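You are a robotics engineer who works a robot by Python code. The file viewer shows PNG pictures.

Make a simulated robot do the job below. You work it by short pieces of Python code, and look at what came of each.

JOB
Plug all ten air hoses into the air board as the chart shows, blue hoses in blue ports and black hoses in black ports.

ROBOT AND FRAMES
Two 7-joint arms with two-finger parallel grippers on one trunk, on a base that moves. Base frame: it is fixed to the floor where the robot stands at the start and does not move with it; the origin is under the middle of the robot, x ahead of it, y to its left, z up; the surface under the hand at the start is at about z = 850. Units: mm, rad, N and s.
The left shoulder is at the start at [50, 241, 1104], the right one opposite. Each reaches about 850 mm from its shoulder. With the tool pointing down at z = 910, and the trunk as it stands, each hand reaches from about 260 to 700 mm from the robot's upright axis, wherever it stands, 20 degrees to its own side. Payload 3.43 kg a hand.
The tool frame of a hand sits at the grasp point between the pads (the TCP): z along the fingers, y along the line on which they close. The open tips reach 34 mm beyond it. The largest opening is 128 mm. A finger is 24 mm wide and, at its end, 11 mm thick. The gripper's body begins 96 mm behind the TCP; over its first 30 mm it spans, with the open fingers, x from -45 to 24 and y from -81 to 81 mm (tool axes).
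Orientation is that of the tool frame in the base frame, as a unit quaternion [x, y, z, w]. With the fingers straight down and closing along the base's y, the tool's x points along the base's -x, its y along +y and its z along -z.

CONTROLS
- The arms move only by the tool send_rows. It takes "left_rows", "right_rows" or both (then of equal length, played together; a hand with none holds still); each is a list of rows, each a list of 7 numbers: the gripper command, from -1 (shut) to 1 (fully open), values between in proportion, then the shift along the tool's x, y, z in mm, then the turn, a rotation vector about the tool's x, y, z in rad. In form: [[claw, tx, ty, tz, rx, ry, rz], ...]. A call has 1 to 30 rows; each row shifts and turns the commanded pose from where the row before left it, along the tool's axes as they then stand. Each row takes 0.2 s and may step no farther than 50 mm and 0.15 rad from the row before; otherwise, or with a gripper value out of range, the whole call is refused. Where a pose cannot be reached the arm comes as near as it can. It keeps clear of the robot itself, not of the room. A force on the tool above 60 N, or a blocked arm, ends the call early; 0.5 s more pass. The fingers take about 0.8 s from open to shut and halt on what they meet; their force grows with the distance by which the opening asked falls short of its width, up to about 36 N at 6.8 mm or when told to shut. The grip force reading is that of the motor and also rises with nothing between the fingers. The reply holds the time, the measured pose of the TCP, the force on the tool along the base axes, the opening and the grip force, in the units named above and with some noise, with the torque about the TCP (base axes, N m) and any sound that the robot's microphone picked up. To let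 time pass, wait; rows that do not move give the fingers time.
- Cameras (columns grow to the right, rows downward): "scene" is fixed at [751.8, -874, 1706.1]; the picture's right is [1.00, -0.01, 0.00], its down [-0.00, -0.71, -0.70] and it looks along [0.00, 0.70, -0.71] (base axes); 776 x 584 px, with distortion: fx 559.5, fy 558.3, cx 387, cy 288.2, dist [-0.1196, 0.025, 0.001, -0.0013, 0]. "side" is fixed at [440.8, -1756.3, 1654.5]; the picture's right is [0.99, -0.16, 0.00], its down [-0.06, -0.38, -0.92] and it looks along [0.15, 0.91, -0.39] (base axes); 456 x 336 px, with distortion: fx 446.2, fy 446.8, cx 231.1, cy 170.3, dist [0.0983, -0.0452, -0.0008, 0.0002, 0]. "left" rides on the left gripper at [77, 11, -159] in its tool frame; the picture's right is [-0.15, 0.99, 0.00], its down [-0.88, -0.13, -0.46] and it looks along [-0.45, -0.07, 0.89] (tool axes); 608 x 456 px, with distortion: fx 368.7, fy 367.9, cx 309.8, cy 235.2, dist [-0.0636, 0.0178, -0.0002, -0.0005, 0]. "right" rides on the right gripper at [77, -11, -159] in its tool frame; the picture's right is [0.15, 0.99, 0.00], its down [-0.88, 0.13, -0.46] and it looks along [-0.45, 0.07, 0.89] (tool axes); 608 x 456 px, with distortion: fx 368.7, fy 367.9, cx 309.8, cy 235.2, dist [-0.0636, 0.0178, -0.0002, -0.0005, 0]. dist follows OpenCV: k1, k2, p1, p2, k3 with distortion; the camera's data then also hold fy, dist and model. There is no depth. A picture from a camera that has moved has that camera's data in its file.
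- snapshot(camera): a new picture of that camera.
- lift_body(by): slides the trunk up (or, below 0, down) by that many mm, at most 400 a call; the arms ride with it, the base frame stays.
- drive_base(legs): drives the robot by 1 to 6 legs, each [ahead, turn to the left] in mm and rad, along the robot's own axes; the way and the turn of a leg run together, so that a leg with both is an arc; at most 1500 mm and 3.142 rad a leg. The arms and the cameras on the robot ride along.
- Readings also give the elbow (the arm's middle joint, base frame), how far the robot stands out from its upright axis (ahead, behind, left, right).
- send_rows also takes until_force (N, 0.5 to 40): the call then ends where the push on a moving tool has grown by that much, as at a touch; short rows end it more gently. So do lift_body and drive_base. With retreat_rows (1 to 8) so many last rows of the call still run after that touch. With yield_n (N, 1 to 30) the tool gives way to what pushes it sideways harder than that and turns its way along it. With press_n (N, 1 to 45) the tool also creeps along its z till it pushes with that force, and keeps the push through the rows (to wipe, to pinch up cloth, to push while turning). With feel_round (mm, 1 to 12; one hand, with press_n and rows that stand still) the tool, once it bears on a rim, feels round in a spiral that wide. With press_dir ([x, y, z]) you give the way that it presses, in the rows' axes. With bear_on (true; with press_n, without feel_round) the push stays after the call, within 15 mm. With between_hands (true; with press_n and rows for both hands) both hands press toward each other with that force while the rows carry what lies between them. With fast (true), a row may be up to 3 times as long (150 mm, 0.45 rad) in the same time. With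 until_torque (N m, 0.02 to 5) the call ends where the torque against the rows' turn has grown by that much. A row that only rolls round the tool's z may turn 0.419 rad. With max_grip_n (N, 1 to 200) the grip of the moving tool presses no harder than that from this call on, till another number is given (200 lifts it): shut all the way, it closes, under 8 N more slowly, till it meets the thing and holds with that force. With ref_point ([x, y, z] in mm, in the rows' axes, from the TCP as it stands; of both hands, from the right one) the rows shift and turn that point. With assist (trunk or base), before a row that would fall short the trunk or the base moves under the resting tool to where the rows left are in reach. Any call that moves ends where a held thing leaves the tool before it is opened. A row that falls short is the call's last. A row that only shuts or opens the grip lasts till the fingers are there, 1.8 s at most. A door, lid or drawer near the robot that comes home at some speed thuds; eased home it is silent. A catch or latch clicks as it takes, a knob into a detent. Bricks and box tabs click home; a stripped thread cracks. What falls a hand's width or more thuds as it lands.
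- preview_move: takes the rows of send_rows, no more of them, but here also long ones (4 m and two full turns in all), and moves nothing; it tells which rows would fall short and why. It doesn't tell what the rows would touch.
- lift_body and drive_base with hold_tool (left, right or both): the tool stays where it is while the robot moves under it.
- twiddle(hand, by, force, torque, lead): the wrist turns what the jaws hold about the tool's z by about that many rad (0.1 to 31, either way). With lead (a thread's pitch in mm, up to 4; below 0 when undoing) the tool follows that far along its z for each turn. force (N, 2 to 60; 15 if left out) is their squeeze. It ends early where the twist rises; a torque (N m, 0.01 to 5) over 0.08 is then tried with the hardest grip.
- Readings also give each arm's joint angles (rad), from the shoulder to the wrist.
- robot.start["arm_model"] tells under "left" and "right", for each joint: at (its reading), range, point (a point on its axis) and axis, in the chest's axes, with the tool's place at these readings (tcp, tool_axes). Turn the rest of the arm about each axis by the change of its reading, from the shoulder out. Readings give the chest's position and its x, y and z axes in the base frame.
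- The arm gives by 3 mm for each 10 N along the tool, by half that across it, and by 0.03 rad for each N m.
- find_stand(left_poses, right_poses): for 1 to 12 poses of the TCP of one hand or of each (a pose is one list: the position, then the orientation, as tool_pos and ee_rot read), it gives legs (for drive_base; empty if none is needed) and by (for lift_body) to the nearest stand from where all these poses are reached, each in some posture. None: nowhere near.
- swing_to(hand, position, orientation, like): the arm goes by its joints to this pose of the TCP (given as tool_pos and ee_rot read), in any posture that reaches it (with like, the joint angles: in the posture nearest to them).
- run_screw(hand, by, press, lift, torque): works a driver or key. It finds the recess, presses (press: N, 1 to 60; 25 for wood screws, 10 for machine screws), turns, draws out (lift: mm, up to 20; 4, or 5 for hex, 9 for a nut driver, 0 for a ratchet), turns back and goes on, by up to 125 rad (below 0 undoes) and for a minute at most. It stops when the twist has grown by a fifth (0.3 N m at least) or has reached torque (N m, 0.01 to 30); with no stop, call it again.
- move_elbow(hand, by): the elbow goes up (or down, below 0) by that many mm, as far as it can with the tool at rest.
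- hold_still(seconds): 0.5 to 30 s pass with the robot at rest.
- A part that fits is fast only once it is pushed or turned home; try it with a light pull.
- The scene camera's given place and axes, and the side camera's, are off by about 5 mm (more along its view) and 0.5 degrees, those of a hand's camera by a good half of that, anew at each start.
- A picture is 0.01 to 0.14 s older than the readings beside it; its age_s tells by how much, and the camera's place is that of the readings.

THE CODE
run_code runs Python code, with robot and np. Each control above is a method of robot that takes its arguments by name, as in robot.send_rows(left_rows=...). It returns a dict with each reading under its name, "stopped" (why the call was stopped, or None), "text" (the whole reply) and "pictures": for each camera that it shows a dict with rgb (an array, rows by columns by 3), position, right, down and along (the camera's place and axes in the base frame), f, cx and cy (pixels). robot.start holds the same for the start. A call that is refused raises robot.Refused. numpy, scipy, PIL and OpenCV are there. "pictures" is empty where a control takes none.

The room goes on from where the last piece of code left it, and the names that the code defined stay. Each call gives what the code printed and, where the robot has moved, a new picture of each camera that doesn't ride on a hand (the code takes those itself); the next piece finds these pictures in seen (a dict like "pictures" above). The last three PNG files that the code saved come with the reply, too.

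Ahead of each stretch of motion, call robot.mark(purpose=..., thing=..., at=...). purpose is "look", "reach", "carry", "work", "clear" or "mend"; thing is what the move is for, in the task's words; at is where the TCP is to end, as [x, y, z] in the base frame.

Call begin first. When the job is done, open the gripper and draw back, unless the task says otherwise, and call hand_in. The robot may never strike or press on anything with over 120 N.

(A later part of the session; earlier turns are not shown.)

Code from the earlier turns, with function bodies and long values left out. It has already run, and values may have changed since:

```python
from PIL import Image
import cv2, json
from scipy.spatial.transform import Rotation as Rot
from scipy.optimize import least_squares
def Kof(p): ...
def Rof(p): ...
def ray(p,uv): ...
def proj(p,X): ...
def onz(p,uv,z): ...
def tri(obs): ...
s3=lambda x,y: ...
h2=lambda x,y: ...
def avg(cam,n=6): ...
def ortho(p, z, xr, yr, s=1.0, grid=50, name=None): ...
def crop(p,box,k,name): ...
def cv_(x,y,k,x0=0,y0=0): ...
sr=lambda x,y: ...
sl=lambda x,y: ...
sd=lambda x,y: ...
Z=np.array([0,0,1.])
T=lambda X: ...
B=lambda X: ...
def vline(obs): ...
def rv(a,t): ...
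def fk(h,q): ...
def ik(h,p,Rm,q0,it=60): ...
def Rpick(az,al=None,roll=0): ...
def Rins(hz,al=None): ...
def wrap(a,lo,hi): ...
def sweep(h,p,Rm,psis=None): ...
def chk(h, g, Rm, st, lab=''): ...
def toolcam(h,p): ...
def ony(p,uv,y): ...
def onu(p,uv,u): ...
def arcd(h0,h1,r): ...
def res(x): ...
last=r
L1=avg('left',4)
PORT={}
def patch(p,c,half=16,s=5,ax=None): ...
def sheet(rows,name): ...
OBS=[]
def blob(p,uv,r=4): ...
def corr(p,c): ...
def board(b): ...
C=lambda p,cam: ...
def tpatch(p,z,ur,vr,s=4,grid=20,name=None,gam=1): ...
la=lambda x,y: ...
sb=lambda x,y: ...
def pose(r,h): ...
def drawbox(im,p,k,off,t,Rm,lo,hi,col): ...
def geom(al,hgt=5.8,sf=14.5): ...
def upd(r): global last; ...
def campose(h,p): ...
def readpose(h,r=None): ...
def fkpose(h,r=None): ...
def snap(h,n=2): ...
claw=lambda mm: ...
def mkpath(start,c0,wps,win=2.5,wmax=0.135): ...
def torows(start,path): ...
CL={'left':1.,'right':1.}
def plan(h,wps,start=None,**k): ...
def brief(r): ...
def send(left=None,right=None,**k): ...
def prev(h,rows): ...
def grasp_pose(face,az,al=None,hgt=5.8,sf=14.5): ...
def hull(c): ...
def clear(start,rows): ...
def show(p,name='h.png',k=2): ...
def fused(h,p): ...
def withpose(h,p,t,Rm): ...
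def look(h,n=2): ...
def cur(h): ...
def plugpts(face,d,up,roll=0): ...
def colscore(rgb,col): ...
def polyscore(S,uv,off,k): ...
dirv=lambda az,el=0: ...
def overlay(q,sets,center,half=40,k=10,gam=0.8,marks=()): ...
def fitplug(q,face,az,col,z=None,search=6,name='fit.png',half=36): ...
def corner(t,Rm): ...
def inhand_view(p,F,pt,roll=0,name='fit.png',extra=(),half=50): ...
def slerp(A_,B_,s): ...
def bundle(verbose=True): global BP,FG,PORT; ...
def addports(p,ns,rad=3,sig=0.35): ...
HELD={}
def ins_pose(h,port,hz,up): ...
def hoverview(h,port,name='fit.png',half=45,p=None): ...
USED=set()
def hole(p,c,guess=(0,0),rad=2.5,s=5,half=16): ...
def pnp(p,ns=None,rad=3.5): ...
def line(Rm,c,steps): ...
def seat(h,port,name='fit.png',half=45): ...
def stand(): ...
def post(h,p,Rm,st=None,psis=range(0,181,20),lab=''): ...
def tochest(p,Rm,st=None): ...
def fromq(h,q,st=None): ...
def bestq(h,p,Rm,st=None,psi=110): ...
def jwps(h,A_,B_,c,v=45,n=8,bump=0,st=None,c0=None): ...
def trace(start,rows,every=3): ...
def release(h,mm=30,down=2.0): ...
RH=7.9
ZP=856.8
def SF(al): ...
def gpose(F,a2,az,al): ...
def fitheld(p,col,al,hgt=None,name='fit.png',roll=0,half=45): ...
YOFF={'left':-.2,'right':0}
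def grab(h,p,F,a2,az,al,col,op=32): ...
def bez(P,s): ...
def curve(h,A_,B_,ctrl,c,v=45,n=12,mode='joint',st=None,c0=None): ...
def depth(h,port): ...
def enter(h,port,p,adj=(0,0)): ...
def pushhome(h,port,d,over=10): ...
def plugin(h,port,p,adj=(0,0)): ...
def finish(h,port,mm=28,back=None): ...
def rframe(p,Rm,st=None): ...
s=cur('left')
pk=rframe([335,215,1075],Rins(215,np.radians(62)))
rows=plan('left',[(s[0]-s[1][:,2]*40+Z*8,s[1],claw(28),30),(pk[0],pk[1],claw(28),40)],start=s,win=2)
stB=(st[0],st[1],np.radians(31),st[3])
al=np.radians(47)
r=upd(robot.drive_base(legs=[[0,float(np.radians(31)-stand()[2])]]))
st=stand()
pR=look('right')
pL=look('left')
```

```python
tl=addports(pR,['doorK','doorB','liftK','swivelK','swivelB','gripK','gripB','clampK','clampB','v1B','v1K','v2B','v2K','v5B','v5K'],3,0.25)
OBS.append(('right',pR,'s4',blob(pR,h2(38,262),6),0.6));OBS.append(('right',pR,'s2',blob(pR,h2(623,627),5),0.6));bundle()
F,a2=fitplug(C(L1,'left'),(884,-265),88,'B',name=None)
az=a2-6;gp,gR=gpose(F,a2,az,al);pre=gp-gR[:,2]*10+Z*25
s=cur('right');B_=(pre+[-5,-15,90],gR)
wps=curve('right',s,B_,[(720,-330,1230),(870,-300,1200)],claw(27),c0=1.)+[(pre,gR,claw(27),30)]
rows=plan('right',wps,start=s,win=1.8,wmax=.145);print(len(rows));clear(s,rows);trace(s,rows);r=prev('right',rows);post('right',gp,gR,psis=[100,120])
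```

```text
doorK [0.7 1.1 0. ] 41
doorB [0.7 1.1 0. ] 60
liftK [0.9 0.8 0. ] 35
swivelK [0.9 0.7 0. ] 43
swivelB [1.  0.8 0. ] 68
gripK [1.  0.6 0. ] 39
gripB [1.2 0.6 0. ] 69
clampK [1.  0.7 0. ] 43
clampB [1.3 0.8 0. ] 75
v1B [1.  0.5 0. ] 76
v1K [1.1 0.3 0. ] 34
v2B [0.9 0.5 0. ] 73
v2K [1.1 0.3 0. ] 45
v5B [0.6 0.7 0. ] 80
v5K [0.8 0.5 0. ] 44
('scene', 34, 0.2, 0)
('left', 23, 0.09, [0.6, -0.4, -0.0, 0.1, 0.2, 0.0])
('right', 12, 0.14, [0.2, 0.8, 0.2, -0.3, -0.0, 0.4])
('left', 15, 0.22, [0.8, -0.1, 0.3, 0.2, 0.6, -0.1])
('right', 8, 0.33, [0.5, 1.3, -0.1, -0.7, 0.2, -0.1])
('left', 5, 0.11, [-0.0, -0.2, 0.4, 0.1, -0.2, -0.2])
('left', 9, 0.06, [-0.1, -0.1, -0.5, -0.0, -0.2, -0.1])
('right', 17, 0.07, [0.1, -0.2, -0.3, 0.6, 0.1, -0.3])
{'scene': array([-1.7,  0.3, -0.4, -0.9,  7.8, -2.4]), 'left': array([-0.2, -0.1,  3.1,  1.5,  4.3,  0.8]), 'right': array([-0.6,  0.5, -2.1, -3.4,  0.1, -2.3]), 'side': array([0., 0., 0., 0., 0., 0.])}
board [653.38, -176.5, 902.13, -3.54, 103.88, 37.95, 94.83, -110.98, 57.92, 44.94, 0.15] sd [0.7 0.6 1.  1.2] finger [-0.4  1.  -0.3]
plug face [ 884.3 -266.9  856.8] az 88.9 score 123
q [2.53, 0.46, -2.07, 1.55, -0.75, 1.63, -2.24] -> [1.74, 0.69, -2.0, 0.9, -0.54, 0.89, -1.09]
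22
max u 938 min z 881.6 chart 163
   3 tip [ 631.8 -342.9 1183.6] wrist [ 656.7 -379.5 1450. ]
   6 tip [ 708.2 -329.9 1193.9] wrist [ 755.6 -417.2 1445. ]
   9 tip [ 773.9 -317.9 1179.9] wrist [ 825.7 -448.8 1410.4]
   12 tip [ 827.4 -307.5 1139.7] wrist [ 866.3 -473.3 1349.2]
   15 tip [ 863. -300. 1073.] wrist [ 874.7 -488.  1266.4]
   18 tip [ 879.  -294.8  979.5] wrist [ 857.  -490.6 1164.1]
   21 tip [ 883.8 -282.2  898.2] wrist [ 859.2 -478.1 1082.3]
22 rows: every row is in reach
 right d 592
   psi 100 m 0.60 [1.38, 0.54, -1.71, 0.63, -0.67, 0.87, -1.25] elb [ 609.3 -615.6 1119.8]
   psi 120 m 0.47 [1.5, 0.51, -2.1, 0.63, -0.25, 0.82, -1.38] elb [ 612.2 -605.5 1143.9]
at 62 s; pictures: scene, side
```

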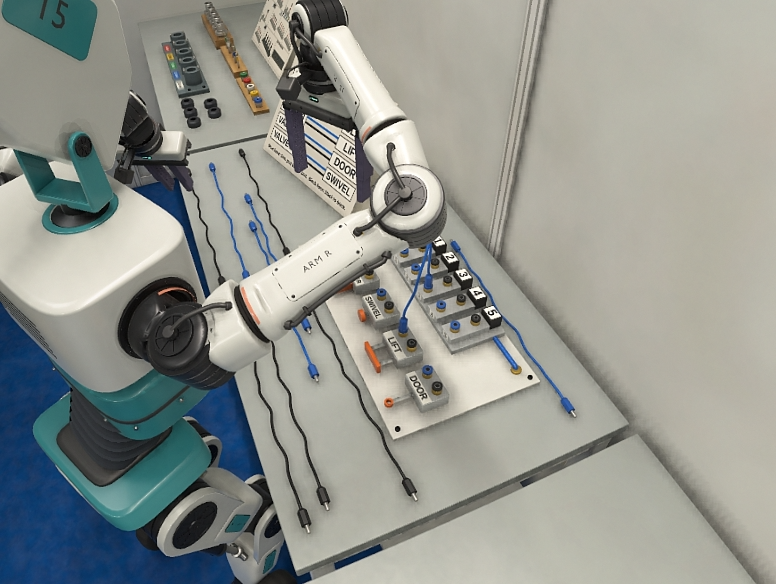

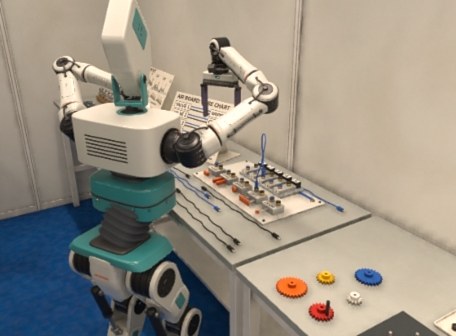

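```python
def go(h,wps,s,win=1.8,wmax=.145,tr=False,other=None):
    rows=plan(h,wps,start=s,win=win,wmax=wmax);clear(s,rows)
    if tr:trace(s,rows)
    r=prev(h,rows)
    if 'every row is in reach' not in r['text']:raise RuntimeError('not in reach')
    a={h:rows}
    if other is not None:a['left' if h=='right' else 'right']=other
    return send(**a)
wps=curve('right',s,B_,[(720,-320,1170),(862,-300,1130)],claw(27),c0=1.)+[(pre,gR,claw(27),30)]
r=go('right',wps,s)
pR=pnp(look('right'));F,a2=fitplug(C(pR,'right'),F,a2,'B');show(pR)
```

```text
q [2.53, 0.46, -2.07, 1.55, -0.75, 1.63, -2.24] -> [1.74, 0.69, -2.0, 0.9, -0.54, 0.89, -1.09]
max u 935 min z 881.6 chart 151
22 rows: every row is in reach
t 67.2 stopped None ["right joints allow a turn about the tool's z of: [4.363, -1.92]"]
  left [ 331.2  -87.1 1076.3] F [ 0.2 -1.   0.4] open 28.4 grip 0.2 q [2.31, 0.78, -1.78, 2.46, -1.4, 1.69, -0.94] elb [ 125.3   61.4 1324.5]
  right [ 880.9 -305.7  913.1] F [-0.9 -0.4 -0.8] open 27.2 grip 0.1 q [1.38, 0.62, -1.54, 0.75, -0.9, 0.92, -1.12] elb [ 609.9 -634.6 1123.3]
pnp [ 0.  -1.3 -0.3  0.1 -0.3  0.9] [('v1B', 0.2), ('v1K', 0.2), ('v2B', 0.1)]
plug face [ 884.5 -266.   856.8] az 88.6 score 224
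at 67 s; pictures: scene, side, fit.png, h.png
```

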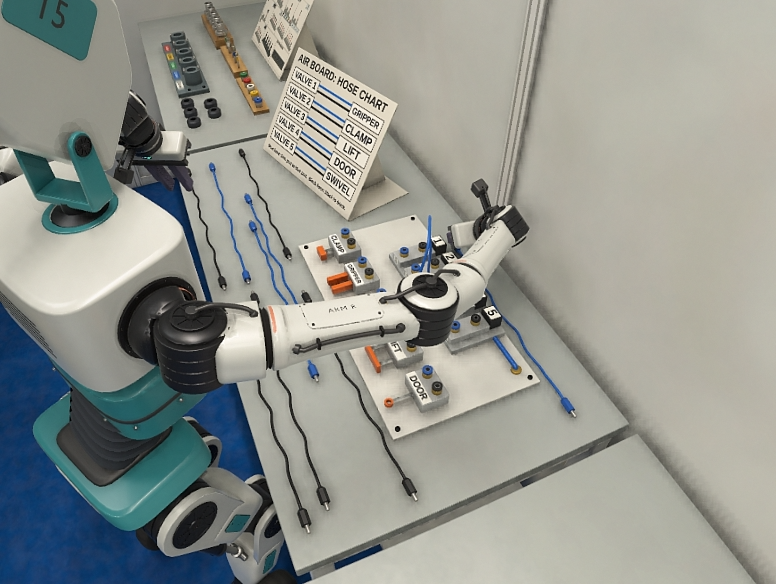

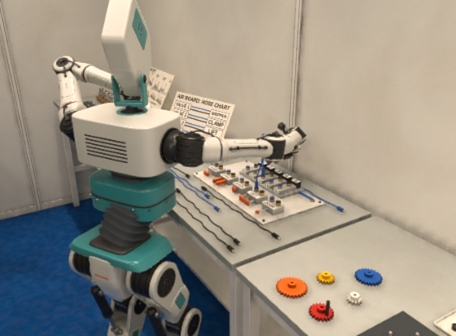

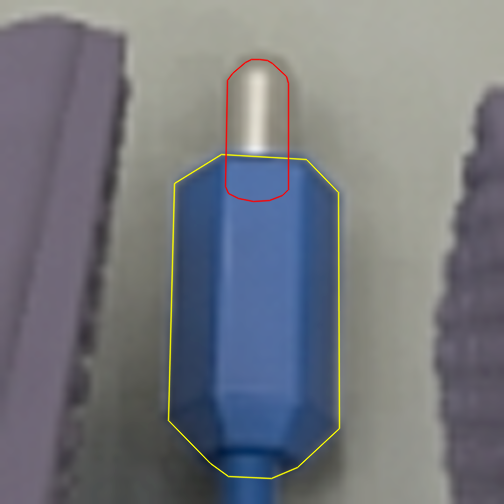

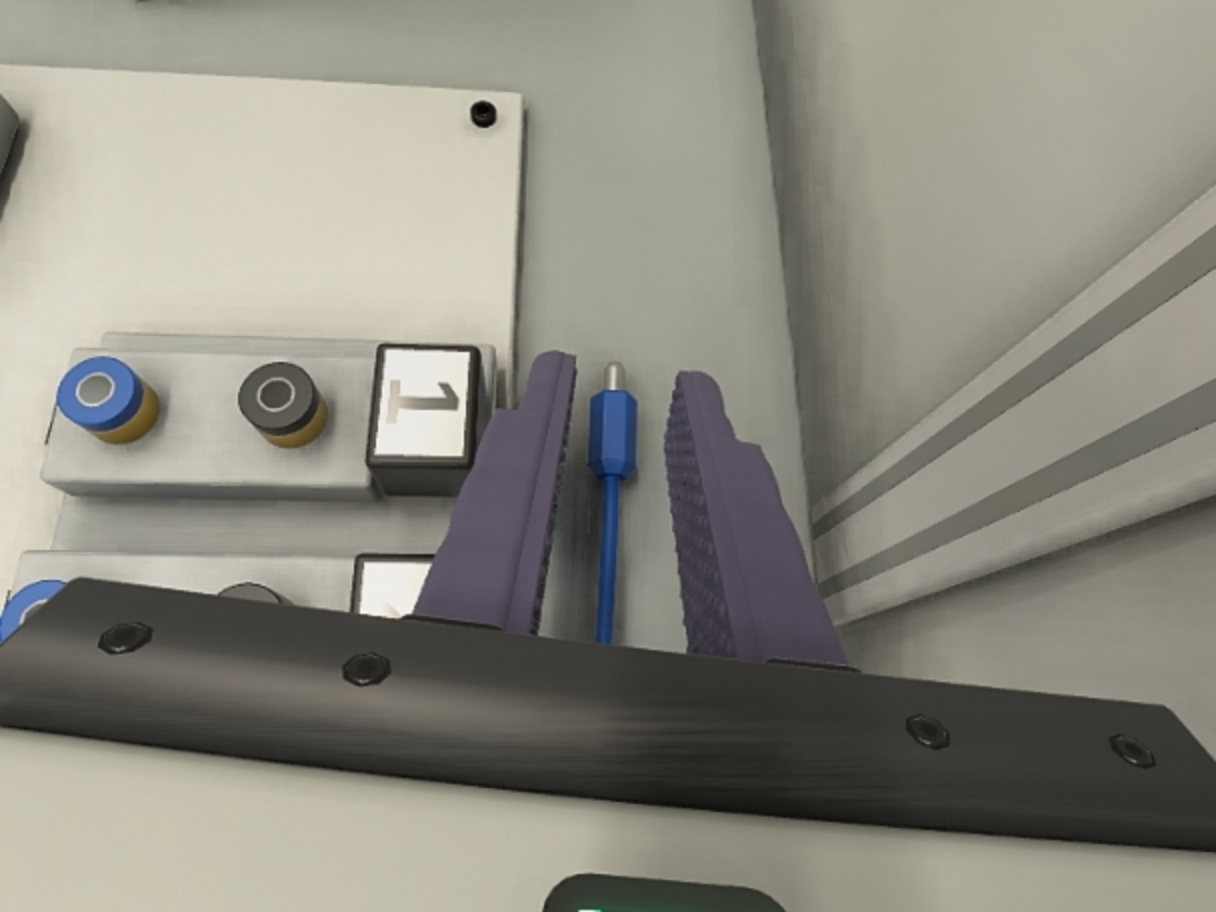

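```python
def grab(h,p,F,a2,az,al,col,op=30):
    gp,gR=gpose(F,a2,az,al);gp=gp-0.4*Z;s=p['tool']
    rows=plan(h,[(gp+Z*7,gR,claw(op),14),(gp,gR,claw(op),7)],start=s,win=1.3);clear(s,rows)
    r=send(**{h:rows+[[-1,0,0,0,0,0,0]]})
    p=look(h);c=corner(*p['tool']);print('corner',c)
    fitheld(p,col,al,float(np.clip(7.2+.6*(F[2]-c[2]-7.2),5,7.5)));return p
YOFF['left']=0.1
CL['right']=claw(24)
pR=grab('right',pR,F,a2,a2-3,al,'B',24)
```

```text
max u 940 min z 849.4 chart 195
t 69.2 stopped None ["right joints allow a turn about the tool's z of: [4.363, -1.745]"]
  left [ 331.2  -87.2 1076.3] F [ 0.4  0.2 -0.1] open 28.4 grip 0.0 q [2.31, 0.78, -1.78, 2.46, -1.4, 1.69, -0.94] elb [ 123.    62.2 1323.4]
  right [ 884.8 -297.5  881. ] F [ 1.1 -0.9  1.8] open 14.5 grip 35.5 q [1.32, 0.48, -1.48, 0.48, -0.85, 1.0, -1.31] elb [ 606.3 -593.4 1105.2]
corner [ 885.6 -281.   849.8]
held: hgt 7.1 slide 1.4 edge 6.1
at 69 s; pictures: scene, side, fit.png
```

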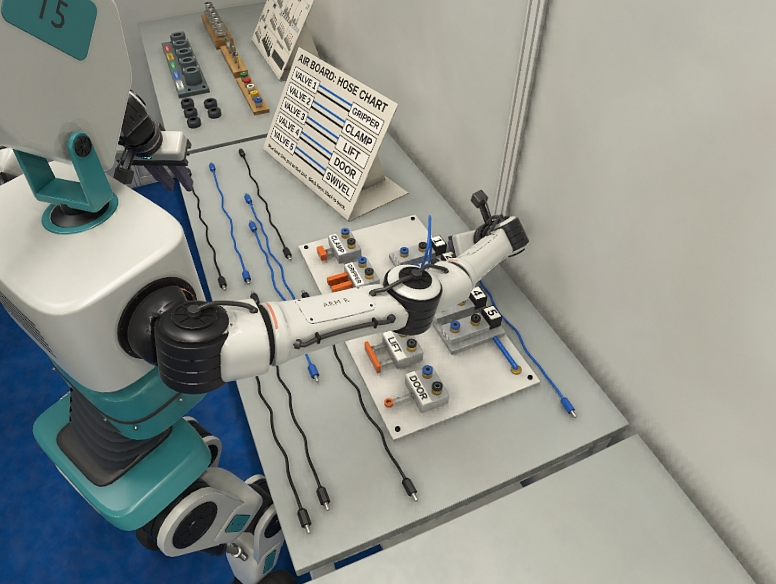

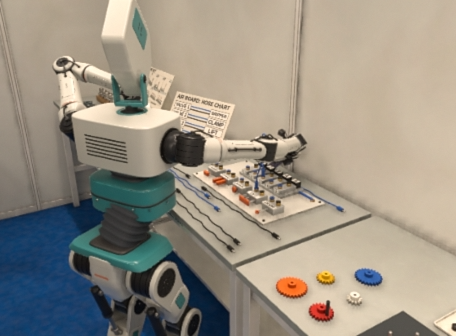

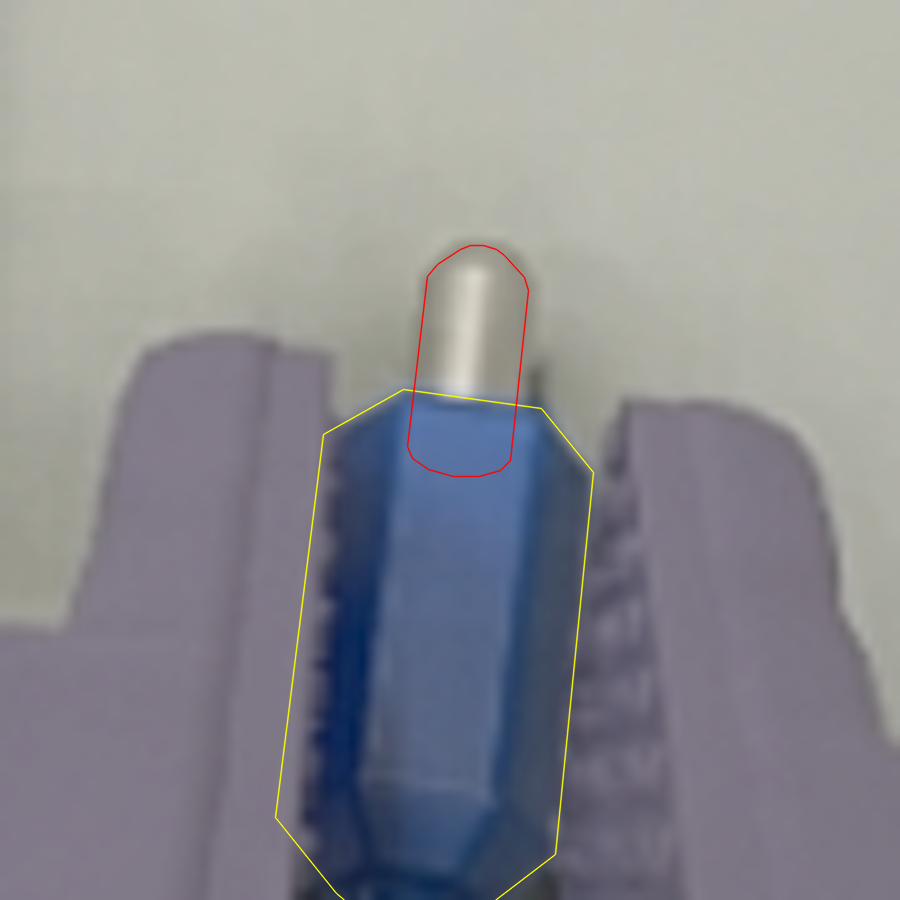

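```python
s=pR['tool'];hp,hR=ins_pose('right','v4B',263,9)
A_=(s[0]+[0,-4,45],s[1]);B_=(hp+Z*20,hR)
wps=[(A_[0],A_[1],-1,28)]+curve('right',A_,B_,[(860,-290,1130),(770,-440,1130)],-1)+[(hp,hR,-1,22)]
rows=plan('right',wps,start=s,win=1.6,wmax=.148);print(len(rows));clear(s,rows);trace(s,rows);r=prev('right',rows)
```

```text
q [1.53, 0.54, -1.92, 0.62, -0.47, 0.94, -1.3] -> [-0.7, 1.86, 0.45, 1.75, -0.74, 0.73, 2.14]
27
max u 965 min z 858.7 chart 201
   3 tip [ 884.7 -277.9  912.4] wrist [ 872.8 -477.7 1093.6]
   6 tip [ 876.6 -284.7  962.5] wrist [ 876.9 -499.1 1126.6]
   9 tip [ 865.8 -296.8 1005.4] wrist [ 864.2 -522.9 1153. ]
   12 tip [ 851.8 -314.6 1040.7] wrist [ 835.9 -547.3 1176.8]
   15 tip [ 834.7 -338.4 1066.6] wrist [ 795.9 -570.2 1199.4]
   18 tip [ 812.9 -370.  1078.9] wrist [ 748.5 -591.6 1219.1]
   21 tip [ 784.6 -411.8 1064.3] wrist [ 705.  -614.4 1224.1]
   24 tip [ 755.2 -453.3  994.7] wrist [ 704.6 -639.7 1183.3]
   27 tip [ 747.  -463.2  932.4] wrist [ 724.6 -646.  1129.9]
27 rows: every row is in reach
at 69 s; pictures: scene, side
```

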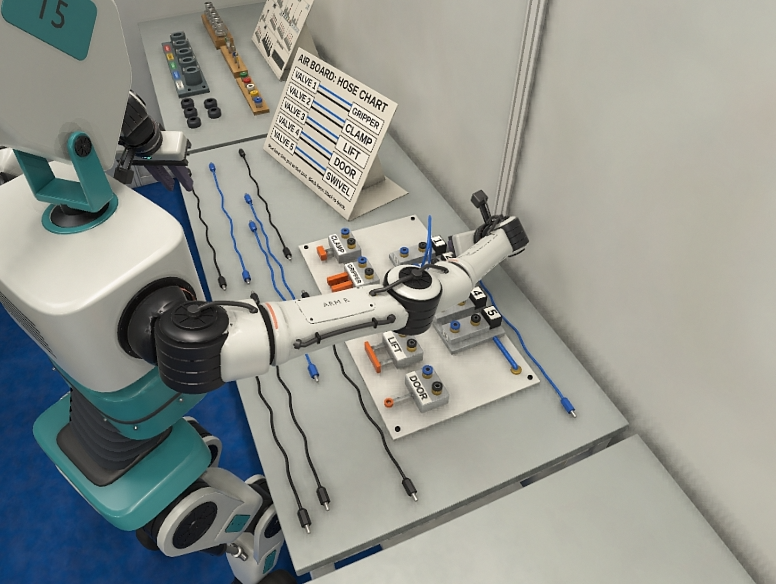

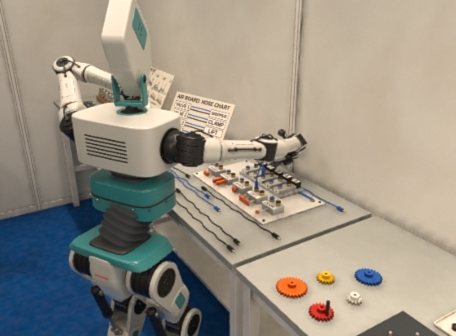

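```python
def rollR(RA,RB,s,dirn=0,lean=None,ts=None):
    za,zb=RA[:,2],RB[:,2];ax=np.cross(za,zb);an=np.arctan2(np.linalg.norm(ax),za@zb);ax=ax/(np.linalg.norm(ax)+1e-12)
    Rs=lambda s:Rot.from_rotvec(ax*an*s).as_matrix();M=(Rs(1)@RA).T@RB;th=np.arctan2(M[1,0],M[0,0])
    if dirn and th*dirn<0:th+=2*np.pi*dirn
    R_=Rs(s)@RA@rv(Z,th*(s if ts is None else ts(s)))
    if lean is not None:R_=Rot.from_rotvec(np.array(lean)*np.sin(np.pi*s**.7)).as_matrix()@R_
    return R_
def curve2(A_,B_,ctrl,c,dirn=0,lean=None,v=45,n=14,c0=None,ts=None):
    tipof=lambda P:P[0]+34*P[1][:,2];out=[]
    for i in range(1,n):
        s=i/n;Rm=rollR(A_[1],B_[1],s,dirn,lean,ts)
        out.append((bez([tipof(A_)]+list(ctrl)+[tipof(B_)],s)-34*Rm[:,2],Rm,c if c0 is None else c0+(c-c0)*min(1,s*1.5),v))
    return out+[(B_[0],B_[1],c,v)]
wps=[(A_[0],A_[1],-1,28)]+curve2(A_,B_,[(850,-300,1120),(775,-450,1130)],-1,1,lean=[0,0,-.18])+[(hp,hR,-1,22)]
rows=plan('right',wps,start=s,win=1.6,wmax=.148);print(len(rows));clear(s,rows);trace(s,rows);r=prev('right',rows)
print(rollR(A_[1],B_[1],.5,1)[:,0])
```

```text
27
max u 942 min z 857.9 chart 201
   3 tip [ 884.1 -278.4  913.7] wrist [ 864.3 -475.2 1097.5]
   6 tip [ 870.7 -291.4  974.9] wrist [ 831.3 -483.7 1160.4]
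   9 tip [ 853.4 -313.6 1026. ] wrist [ 804.6 -502.  1213.2]
   12 tip [ 833.3 -343.  1060.5] wrist [ 781.4 -528.6 1249.6]
   15 tip [ 811.8 -376.4 1075.3] wrist [ 761.8 -560.6 1266.3]
   18 tip [ 789.8 -410.5 1068.1] wrist [ 745.6 -594.2 1261. ]
   21 tip [ 769.6 -439.7 1037.2] wrist [ 733.6 -623.1 1232. ]
   24 tip [ 752.7 -458.9  981.5] wrist [ 726.3 -641.9 1178.3]
   27 tip [ 747.  -463.2  932.4] wrist [ 724.6 -646.  1129.9]
27 rows: every row is in reach
[ 1.  -0.1 -0. ]
at 69 s; pictures: scene, side
```

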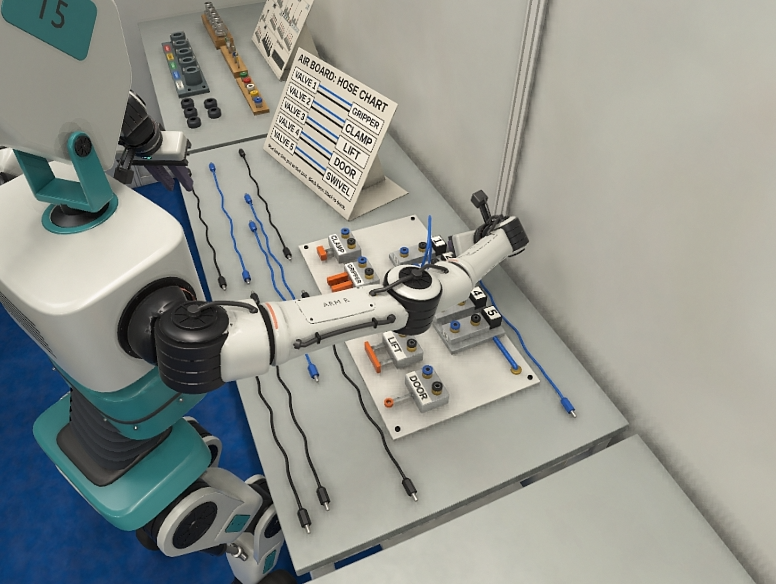

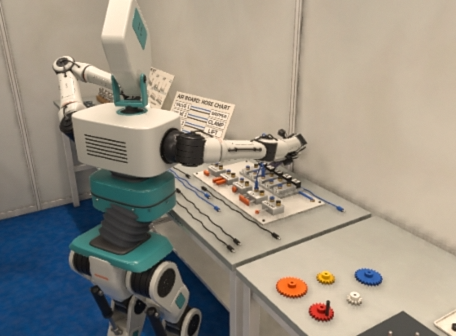

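```python
robot.mark(purpose='carry',thing='blue air hose to valve 4',at=B(hp).tolist())
r=send(right=rows)
def hov(h,port):
    p=pnp(look(h));_,P,im=hoverview(h,port,name=None,p=p);big=cv2.resize(p['rgb'],None,fx=900/456,fy=900/456,interpolation=cv2.INTER_CUBIC)
    Image.fromarray(np.hstack([im[:,150:750],big])).save('h.png');return p
def scn(box=(280,150,620,470),k=3):
    S=avg('scene',3);crop(S,box,k,'s.png');return C(S,'scene')
pR=hov('right','v4B');Sc=scn()
```

```text
t 75.1 stopped None ["right joints allow a turn about the tool's z of: [0.698, -5.236]"]
  left [ 331.2  -87.1 1076.3] F [0.3 0.2 1.1] open 28.4 grip 0.1 q [2.3, 0.78, -1.79, 2.47, -1.4, 1.68, -0.94] elb [ 125.7   67.6 1328.1]
  right [ 741.6 -482.9  958.6] F [0.7 0.3 0. ] open 12.8 grip 36.1 q [1.92, 1.39, -2.11, 1.75, -0.97, 0.8, 2.26] elb [ 514.5 -849.9 1194.1]
pnp [-0.7 -0.4  0.2  1.  -0.8  0.2] [('gripB', 0.3), ('gripK', 0.1), ('swivelB', 0.1), ('swivelK', 0.1), ('liftK', 0.2), ('v1B', 0.2), ('v3K', 0.1), ('v4B', 0.1), ('v4K', 0.1), ('v5B', 0.2), ('v5K', 0.1)]
port seen-model [-0.  -0.1  0. ] score 57 tip-port(model) [-3.4  3.6  9.7] axis [  -0.4    0.4 -100. ]
at 75 s; pictures: scene, side, h.png, s.png
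```

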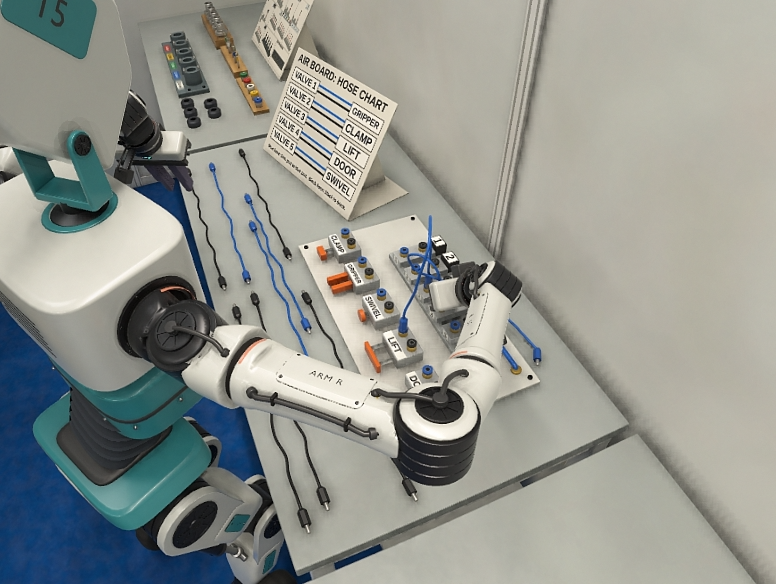

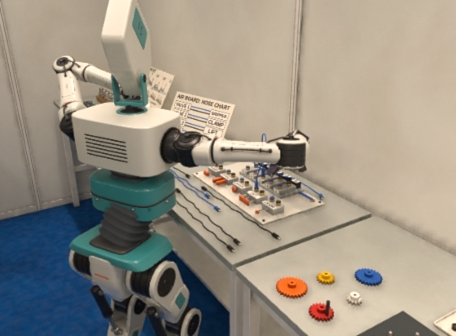

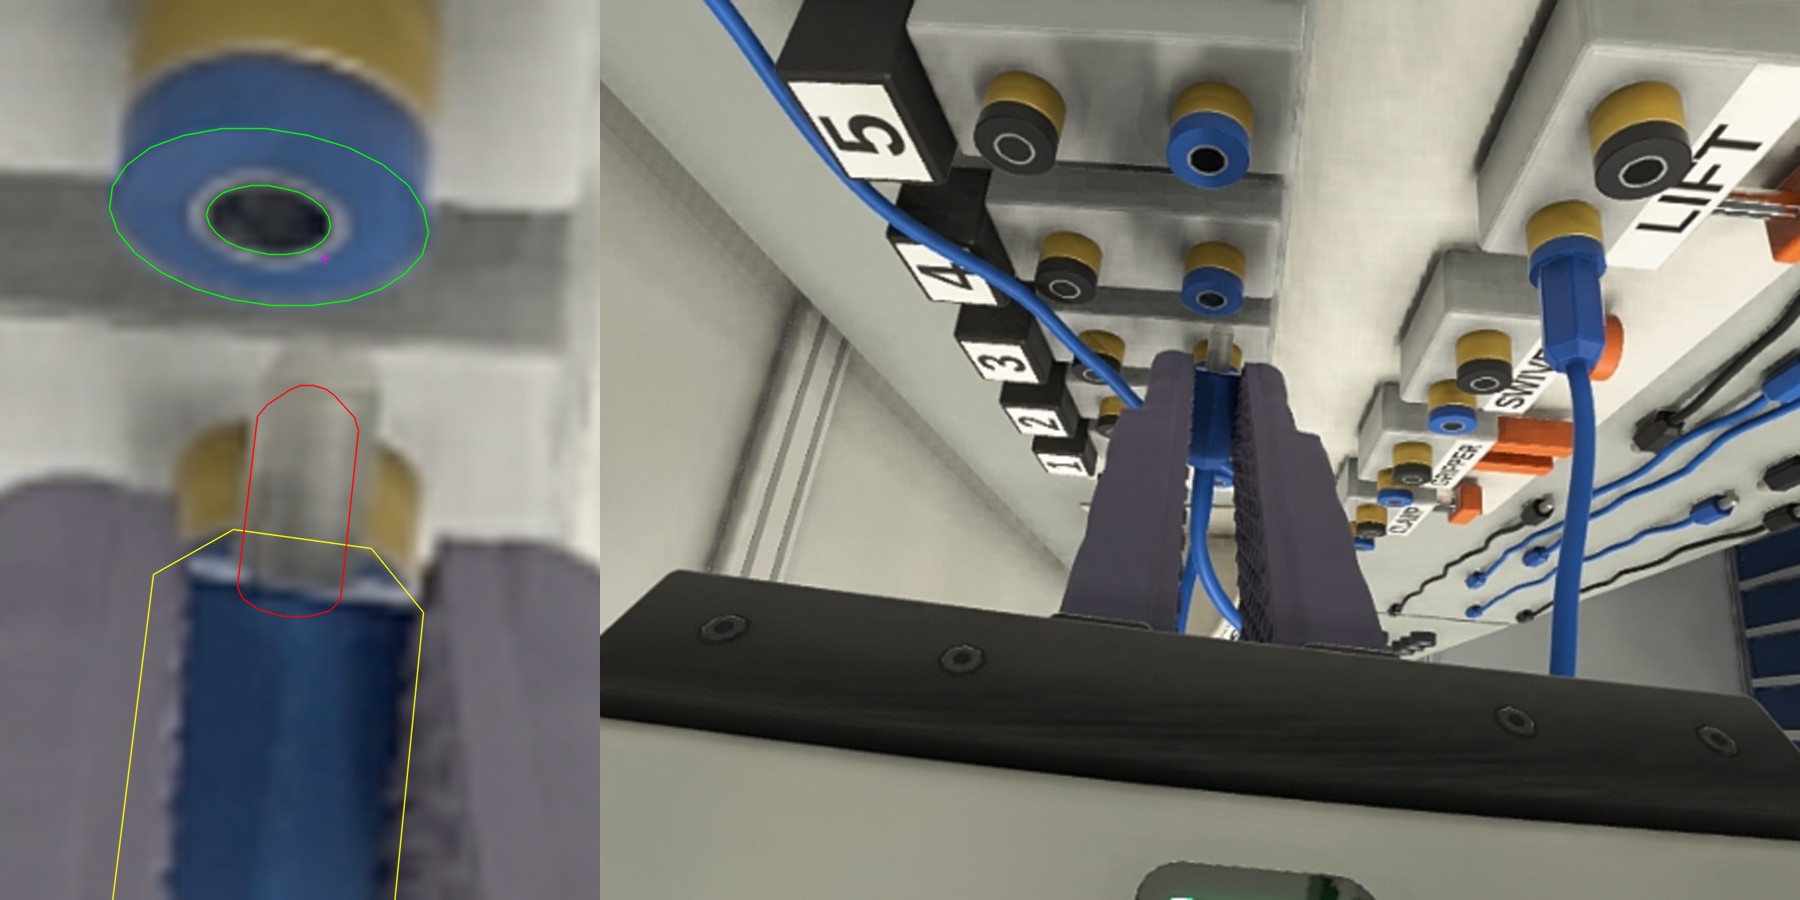

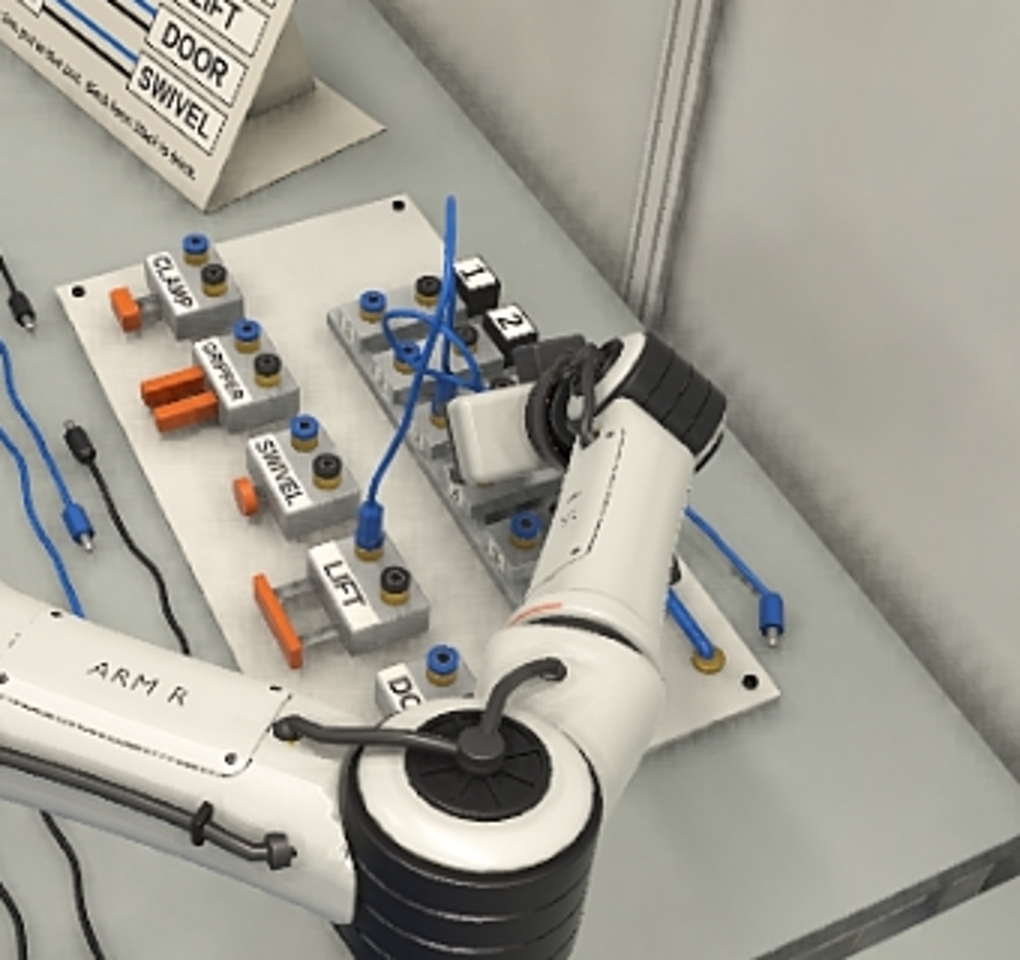

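```python
p=look('right',6);pR=pnp(p);q=C(pR,'right')
im=cv2.resize(p['rgb'][150:270,270:350],None,fx=12,fy=12,interpolation=cv2.INTER_CUBIC);im=(255*(im/255.)**.6).astype(np.uint8)
Image.fromarray(im).save('a.png');crop(avg('side',4),(220,120,340,220),8,'b.png');crop(Sc,(385,205,475,305),10,'c.png')
```

```text
pnp [-0.7 -0.4  0.2  1.  -0.8  0.2] [('gripB', 0.3), ('gripK', 0.1), ('swivelB', 0.1), ('swivelK', 0.1), ('liftK', 0.2), ('v1B', 0.2), ('v3K', 0.1), ('v4B', 0.1), ('v4K', 0.1), ('v5B', 0.2), ('v5K', 0.1)]
at 75 s; pictures: a.png, b.png, c.png
```

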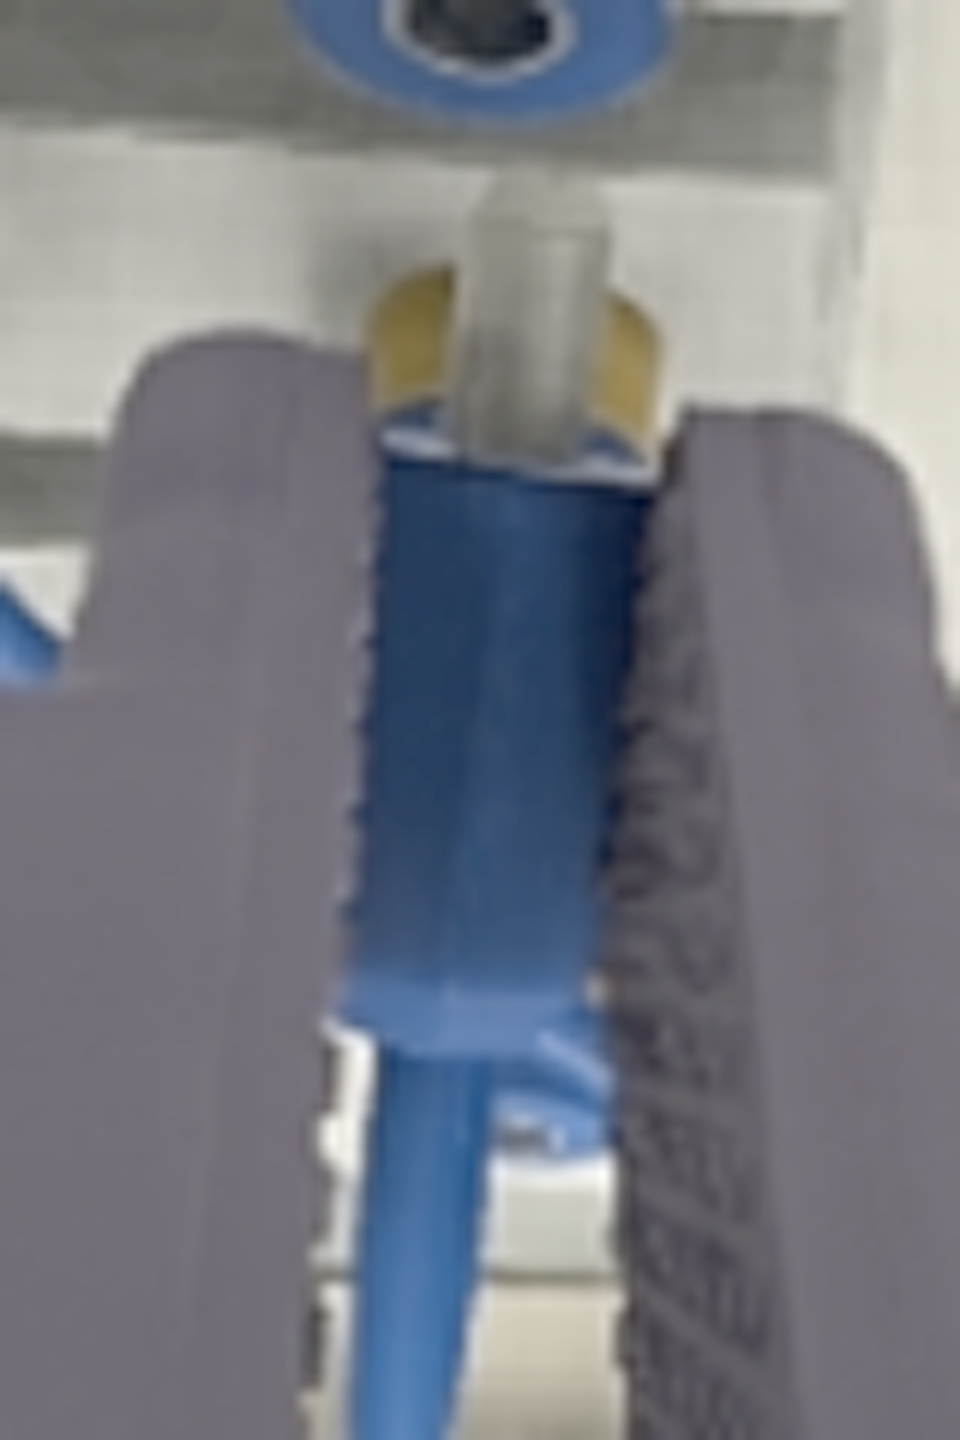

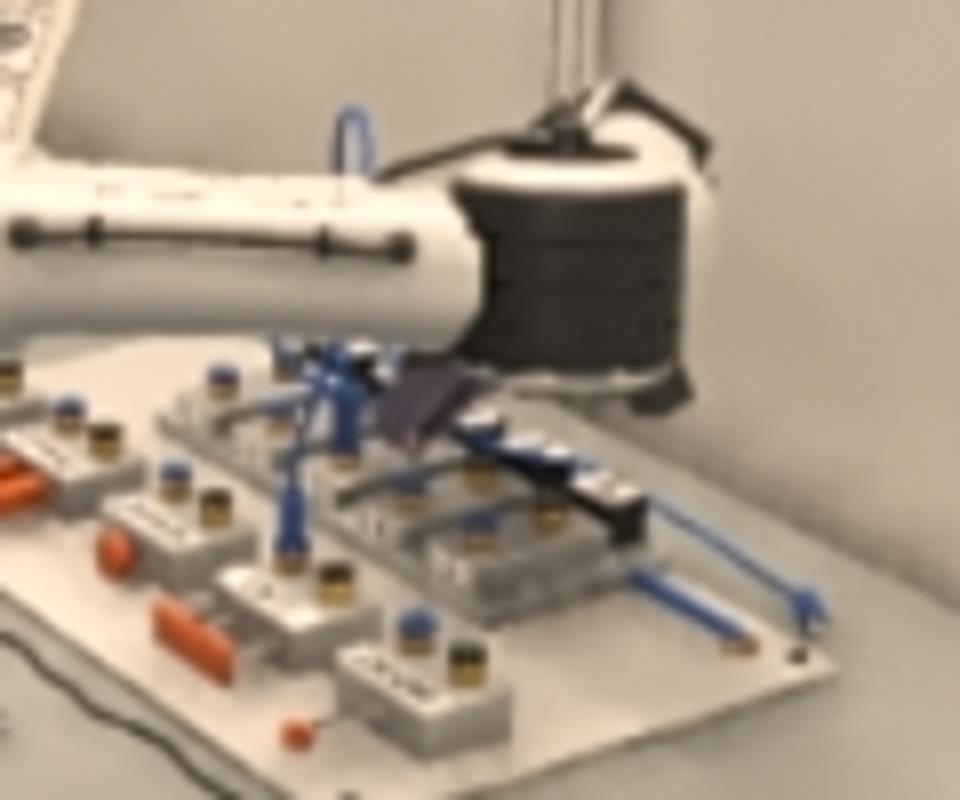

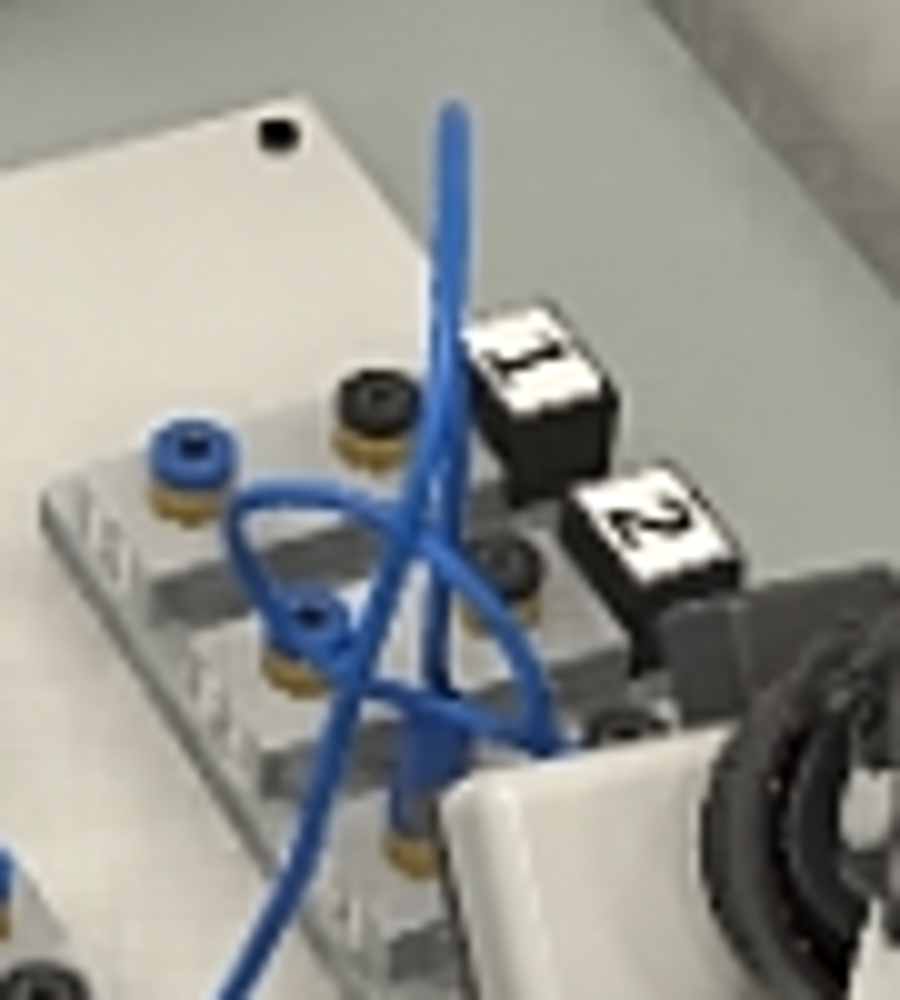

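```python
def fitpivot(p,tip,front,taper,cc,ridge=True,a0=None):
    """pixel features on the plug's centre line; cc = pivot point in the tool frame"""
    h=p['h'];q=C(p,h);t,Rm=p['tool'];w=lambda X:proj(q,B(t+np.atleast_2d(X)@Rm.T));rr=RH*(0.97 if ridge else .866)
    def model(x):
        F=np.array([x[0],x[3],x[1]]);a=np.radians(x[2]);pt=np.array([np.cos(a),0,np.sin(a)]);nt=np.array([np.sin(a),0,-np.cos(a)]);return F,pt,nt
    def f(x):
        F,pt,nt=model(x);pn=w(plugpts(F,pt,nt)[1]);ax=w(F+13*pt)-w(F);ax/=np.linalg.norm(ax);sd=np.array([-ax[1],ax[0]])
        return np.r_[((pn@ax).max()-np.array(tip)@ax)/.5,(w(F+12*pt)-tip)@sd/.5,(w(F+rr*nt)-front)@ax/.4,(w(F-24*pt+rr*nt)-taper)@ax/.6,((cc-F)@nt)/1.0]
    s=least_squares(f,[2,40,a0 or 30,0]);F,pt,nt=model(s.x);print('F',F,'alpha %.1f'%s.x[2],'pivot to face %.1f'%((F-cc)@pt),'res',s.fun);return F,pt,np.radians(s.x[2])
cc=np.array([-12,0,34.])+7.1*geom(al)[2]
k12=lambda x,y:np.array(cv_(x,y,12,270,150))
Ff,ptf,alf=fitpivot(pR,k12(545,168),k12(518,470),k12(447,990),cc)
inhand_view(pR,Ff,ptf,np.pi/6,half=55);t,Rm=pR['tool'];print('tip-port',t+Rm@(Ff+13*ptf)-PORT['v4B'],'pivot-port',t+Rm@cc-PORT['v4B'],'low corner',t+Rm@[12,0,34]-PORT['v4B'])
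```

```text
F [ 8.3 -0.6 32.9] alpha 13.9 pivot to face 15.5 res [-0.  -0.  -0.   0.1 -0. ]
tip-port [ -4.8 -12.   15. ] pivot-port [-3.3  3.4 39. ] low corner [-4.7 -6.9 22.6]
at 75 s; pictures: fit.png
```

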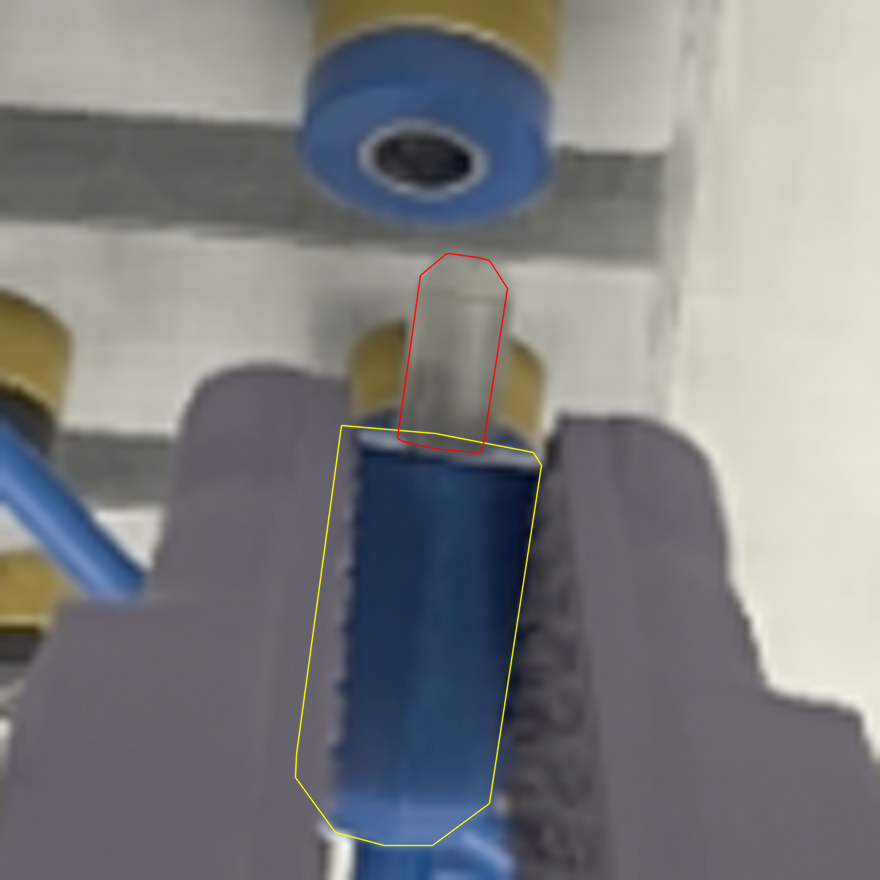

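```python
def righten(h,port,p,Ff,ptf,cc,extra=1.2):
    t,Rm=p['tool'];wv=Rm[:,2]*[1,1,0];wv/=np.linalg.norm(wv);P=PORT[port];c=t+Rm@cc;tip=t+Rm@(Ff+13*ptf);dv=c-tip
    c1=P+wv*(15.5+dv@wv)+Z*(-4+dv[2]);c2=P+wv*(12.6-extra)+Z*c1[2]-Z*P[2]
    robot.mark(purpose='mend',thing='tilted plug in the fingers',at=B(t+c2-c).tolist())
    d=c1-c;rows=plan(h,[(t+d*[1,1,0]+Z*max(d[2]+12,-3),Rm,-1,14),(t+d,Rm,-1,8)],start=(t,Rm),win=1.2)
    r=send(**{h:rows});n=int(np.ceil(np.linalg.norm(c2-c1)/3))
    r=send(**{h:line(Rm,-1,[(c2-c1)/n]*n)},until_force=25);return r
r=righten('right','v4B',pR,Ff,ptf,cc)
pR=pnp(look('right',4));t,Rm=pR['tool'];print('pivot-port',t+Rm@cc-PORT['v4B'])
def zoom(p,name='a.png',gam=.6):
    im=cv2.resize(p['rgb'][150:270,270:350],None,fx=12,fy=12,interpolation=cv2.INTER_CUBIC);im=(255*(im/255.)**gam).astype(np.uint8);Image.fromarray(im).save(name)
zoom(pR)
```

```text
t 76.7 stopped None ["right joints allow a turn about the tool's z of: [0.873, -5.236]"]
  left [ 331.2  -87.1 1076.3] F [-0.2  0.5  0.6] open 28.4 grip 0.1 q [2.3, 0.78, -1.79, 2.47, -1.4, 1.68, -0.94] elb [ 125.7   67.6 1328.1]
  right [ 750.1 -456.3  940.3] F [ 0.3 -0.   0.3] open 12.8 grip 36.1 q [1.85, 1.3, -2.11, 1.71, -0.94, 0.71, 2.26] elb [ 533.5 -828.7 1193. ]
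t 79.0 stopped None ["right joints allow a turn about the tool's z of: [0.873, -5.236]"]
  left [ 332.3  -84.2 1075.8] F [-1.1 -0.3 -0.4] open 28.4 grip 0.0 q [2.3, 0.78, -1.78, 2.46, -1.4, 1.68, -0.94] elb [ 128.3   62.1 1326.9]
  right [ 749.2 -466.9  942.3] F [ 3.8 17.6 -0.4] open 12.8 grip 35.8 q [1.84, 1.35, -2.1, 1.72, -0.92, 0.72, 2.19] elb [ 520.1 -844.5 1187.7]
pnp [-1.  -1.1 -0.1 -0.4 -1.  -0.8] [('gripB', 0.1), ('gripK', 0.2), ('swivelB', 0.1), ('swivelK', 0.1), ('liftK', 0.2), ('v3K', 0.2), ('v4B', 0.3), ('v4K', 0.2), ('v5B', 0.2), ('v5K', 0.2)]
pivot-port [ 2.9 17.1 23.9]
at 79 s; pictures: scene, side, a.png
```

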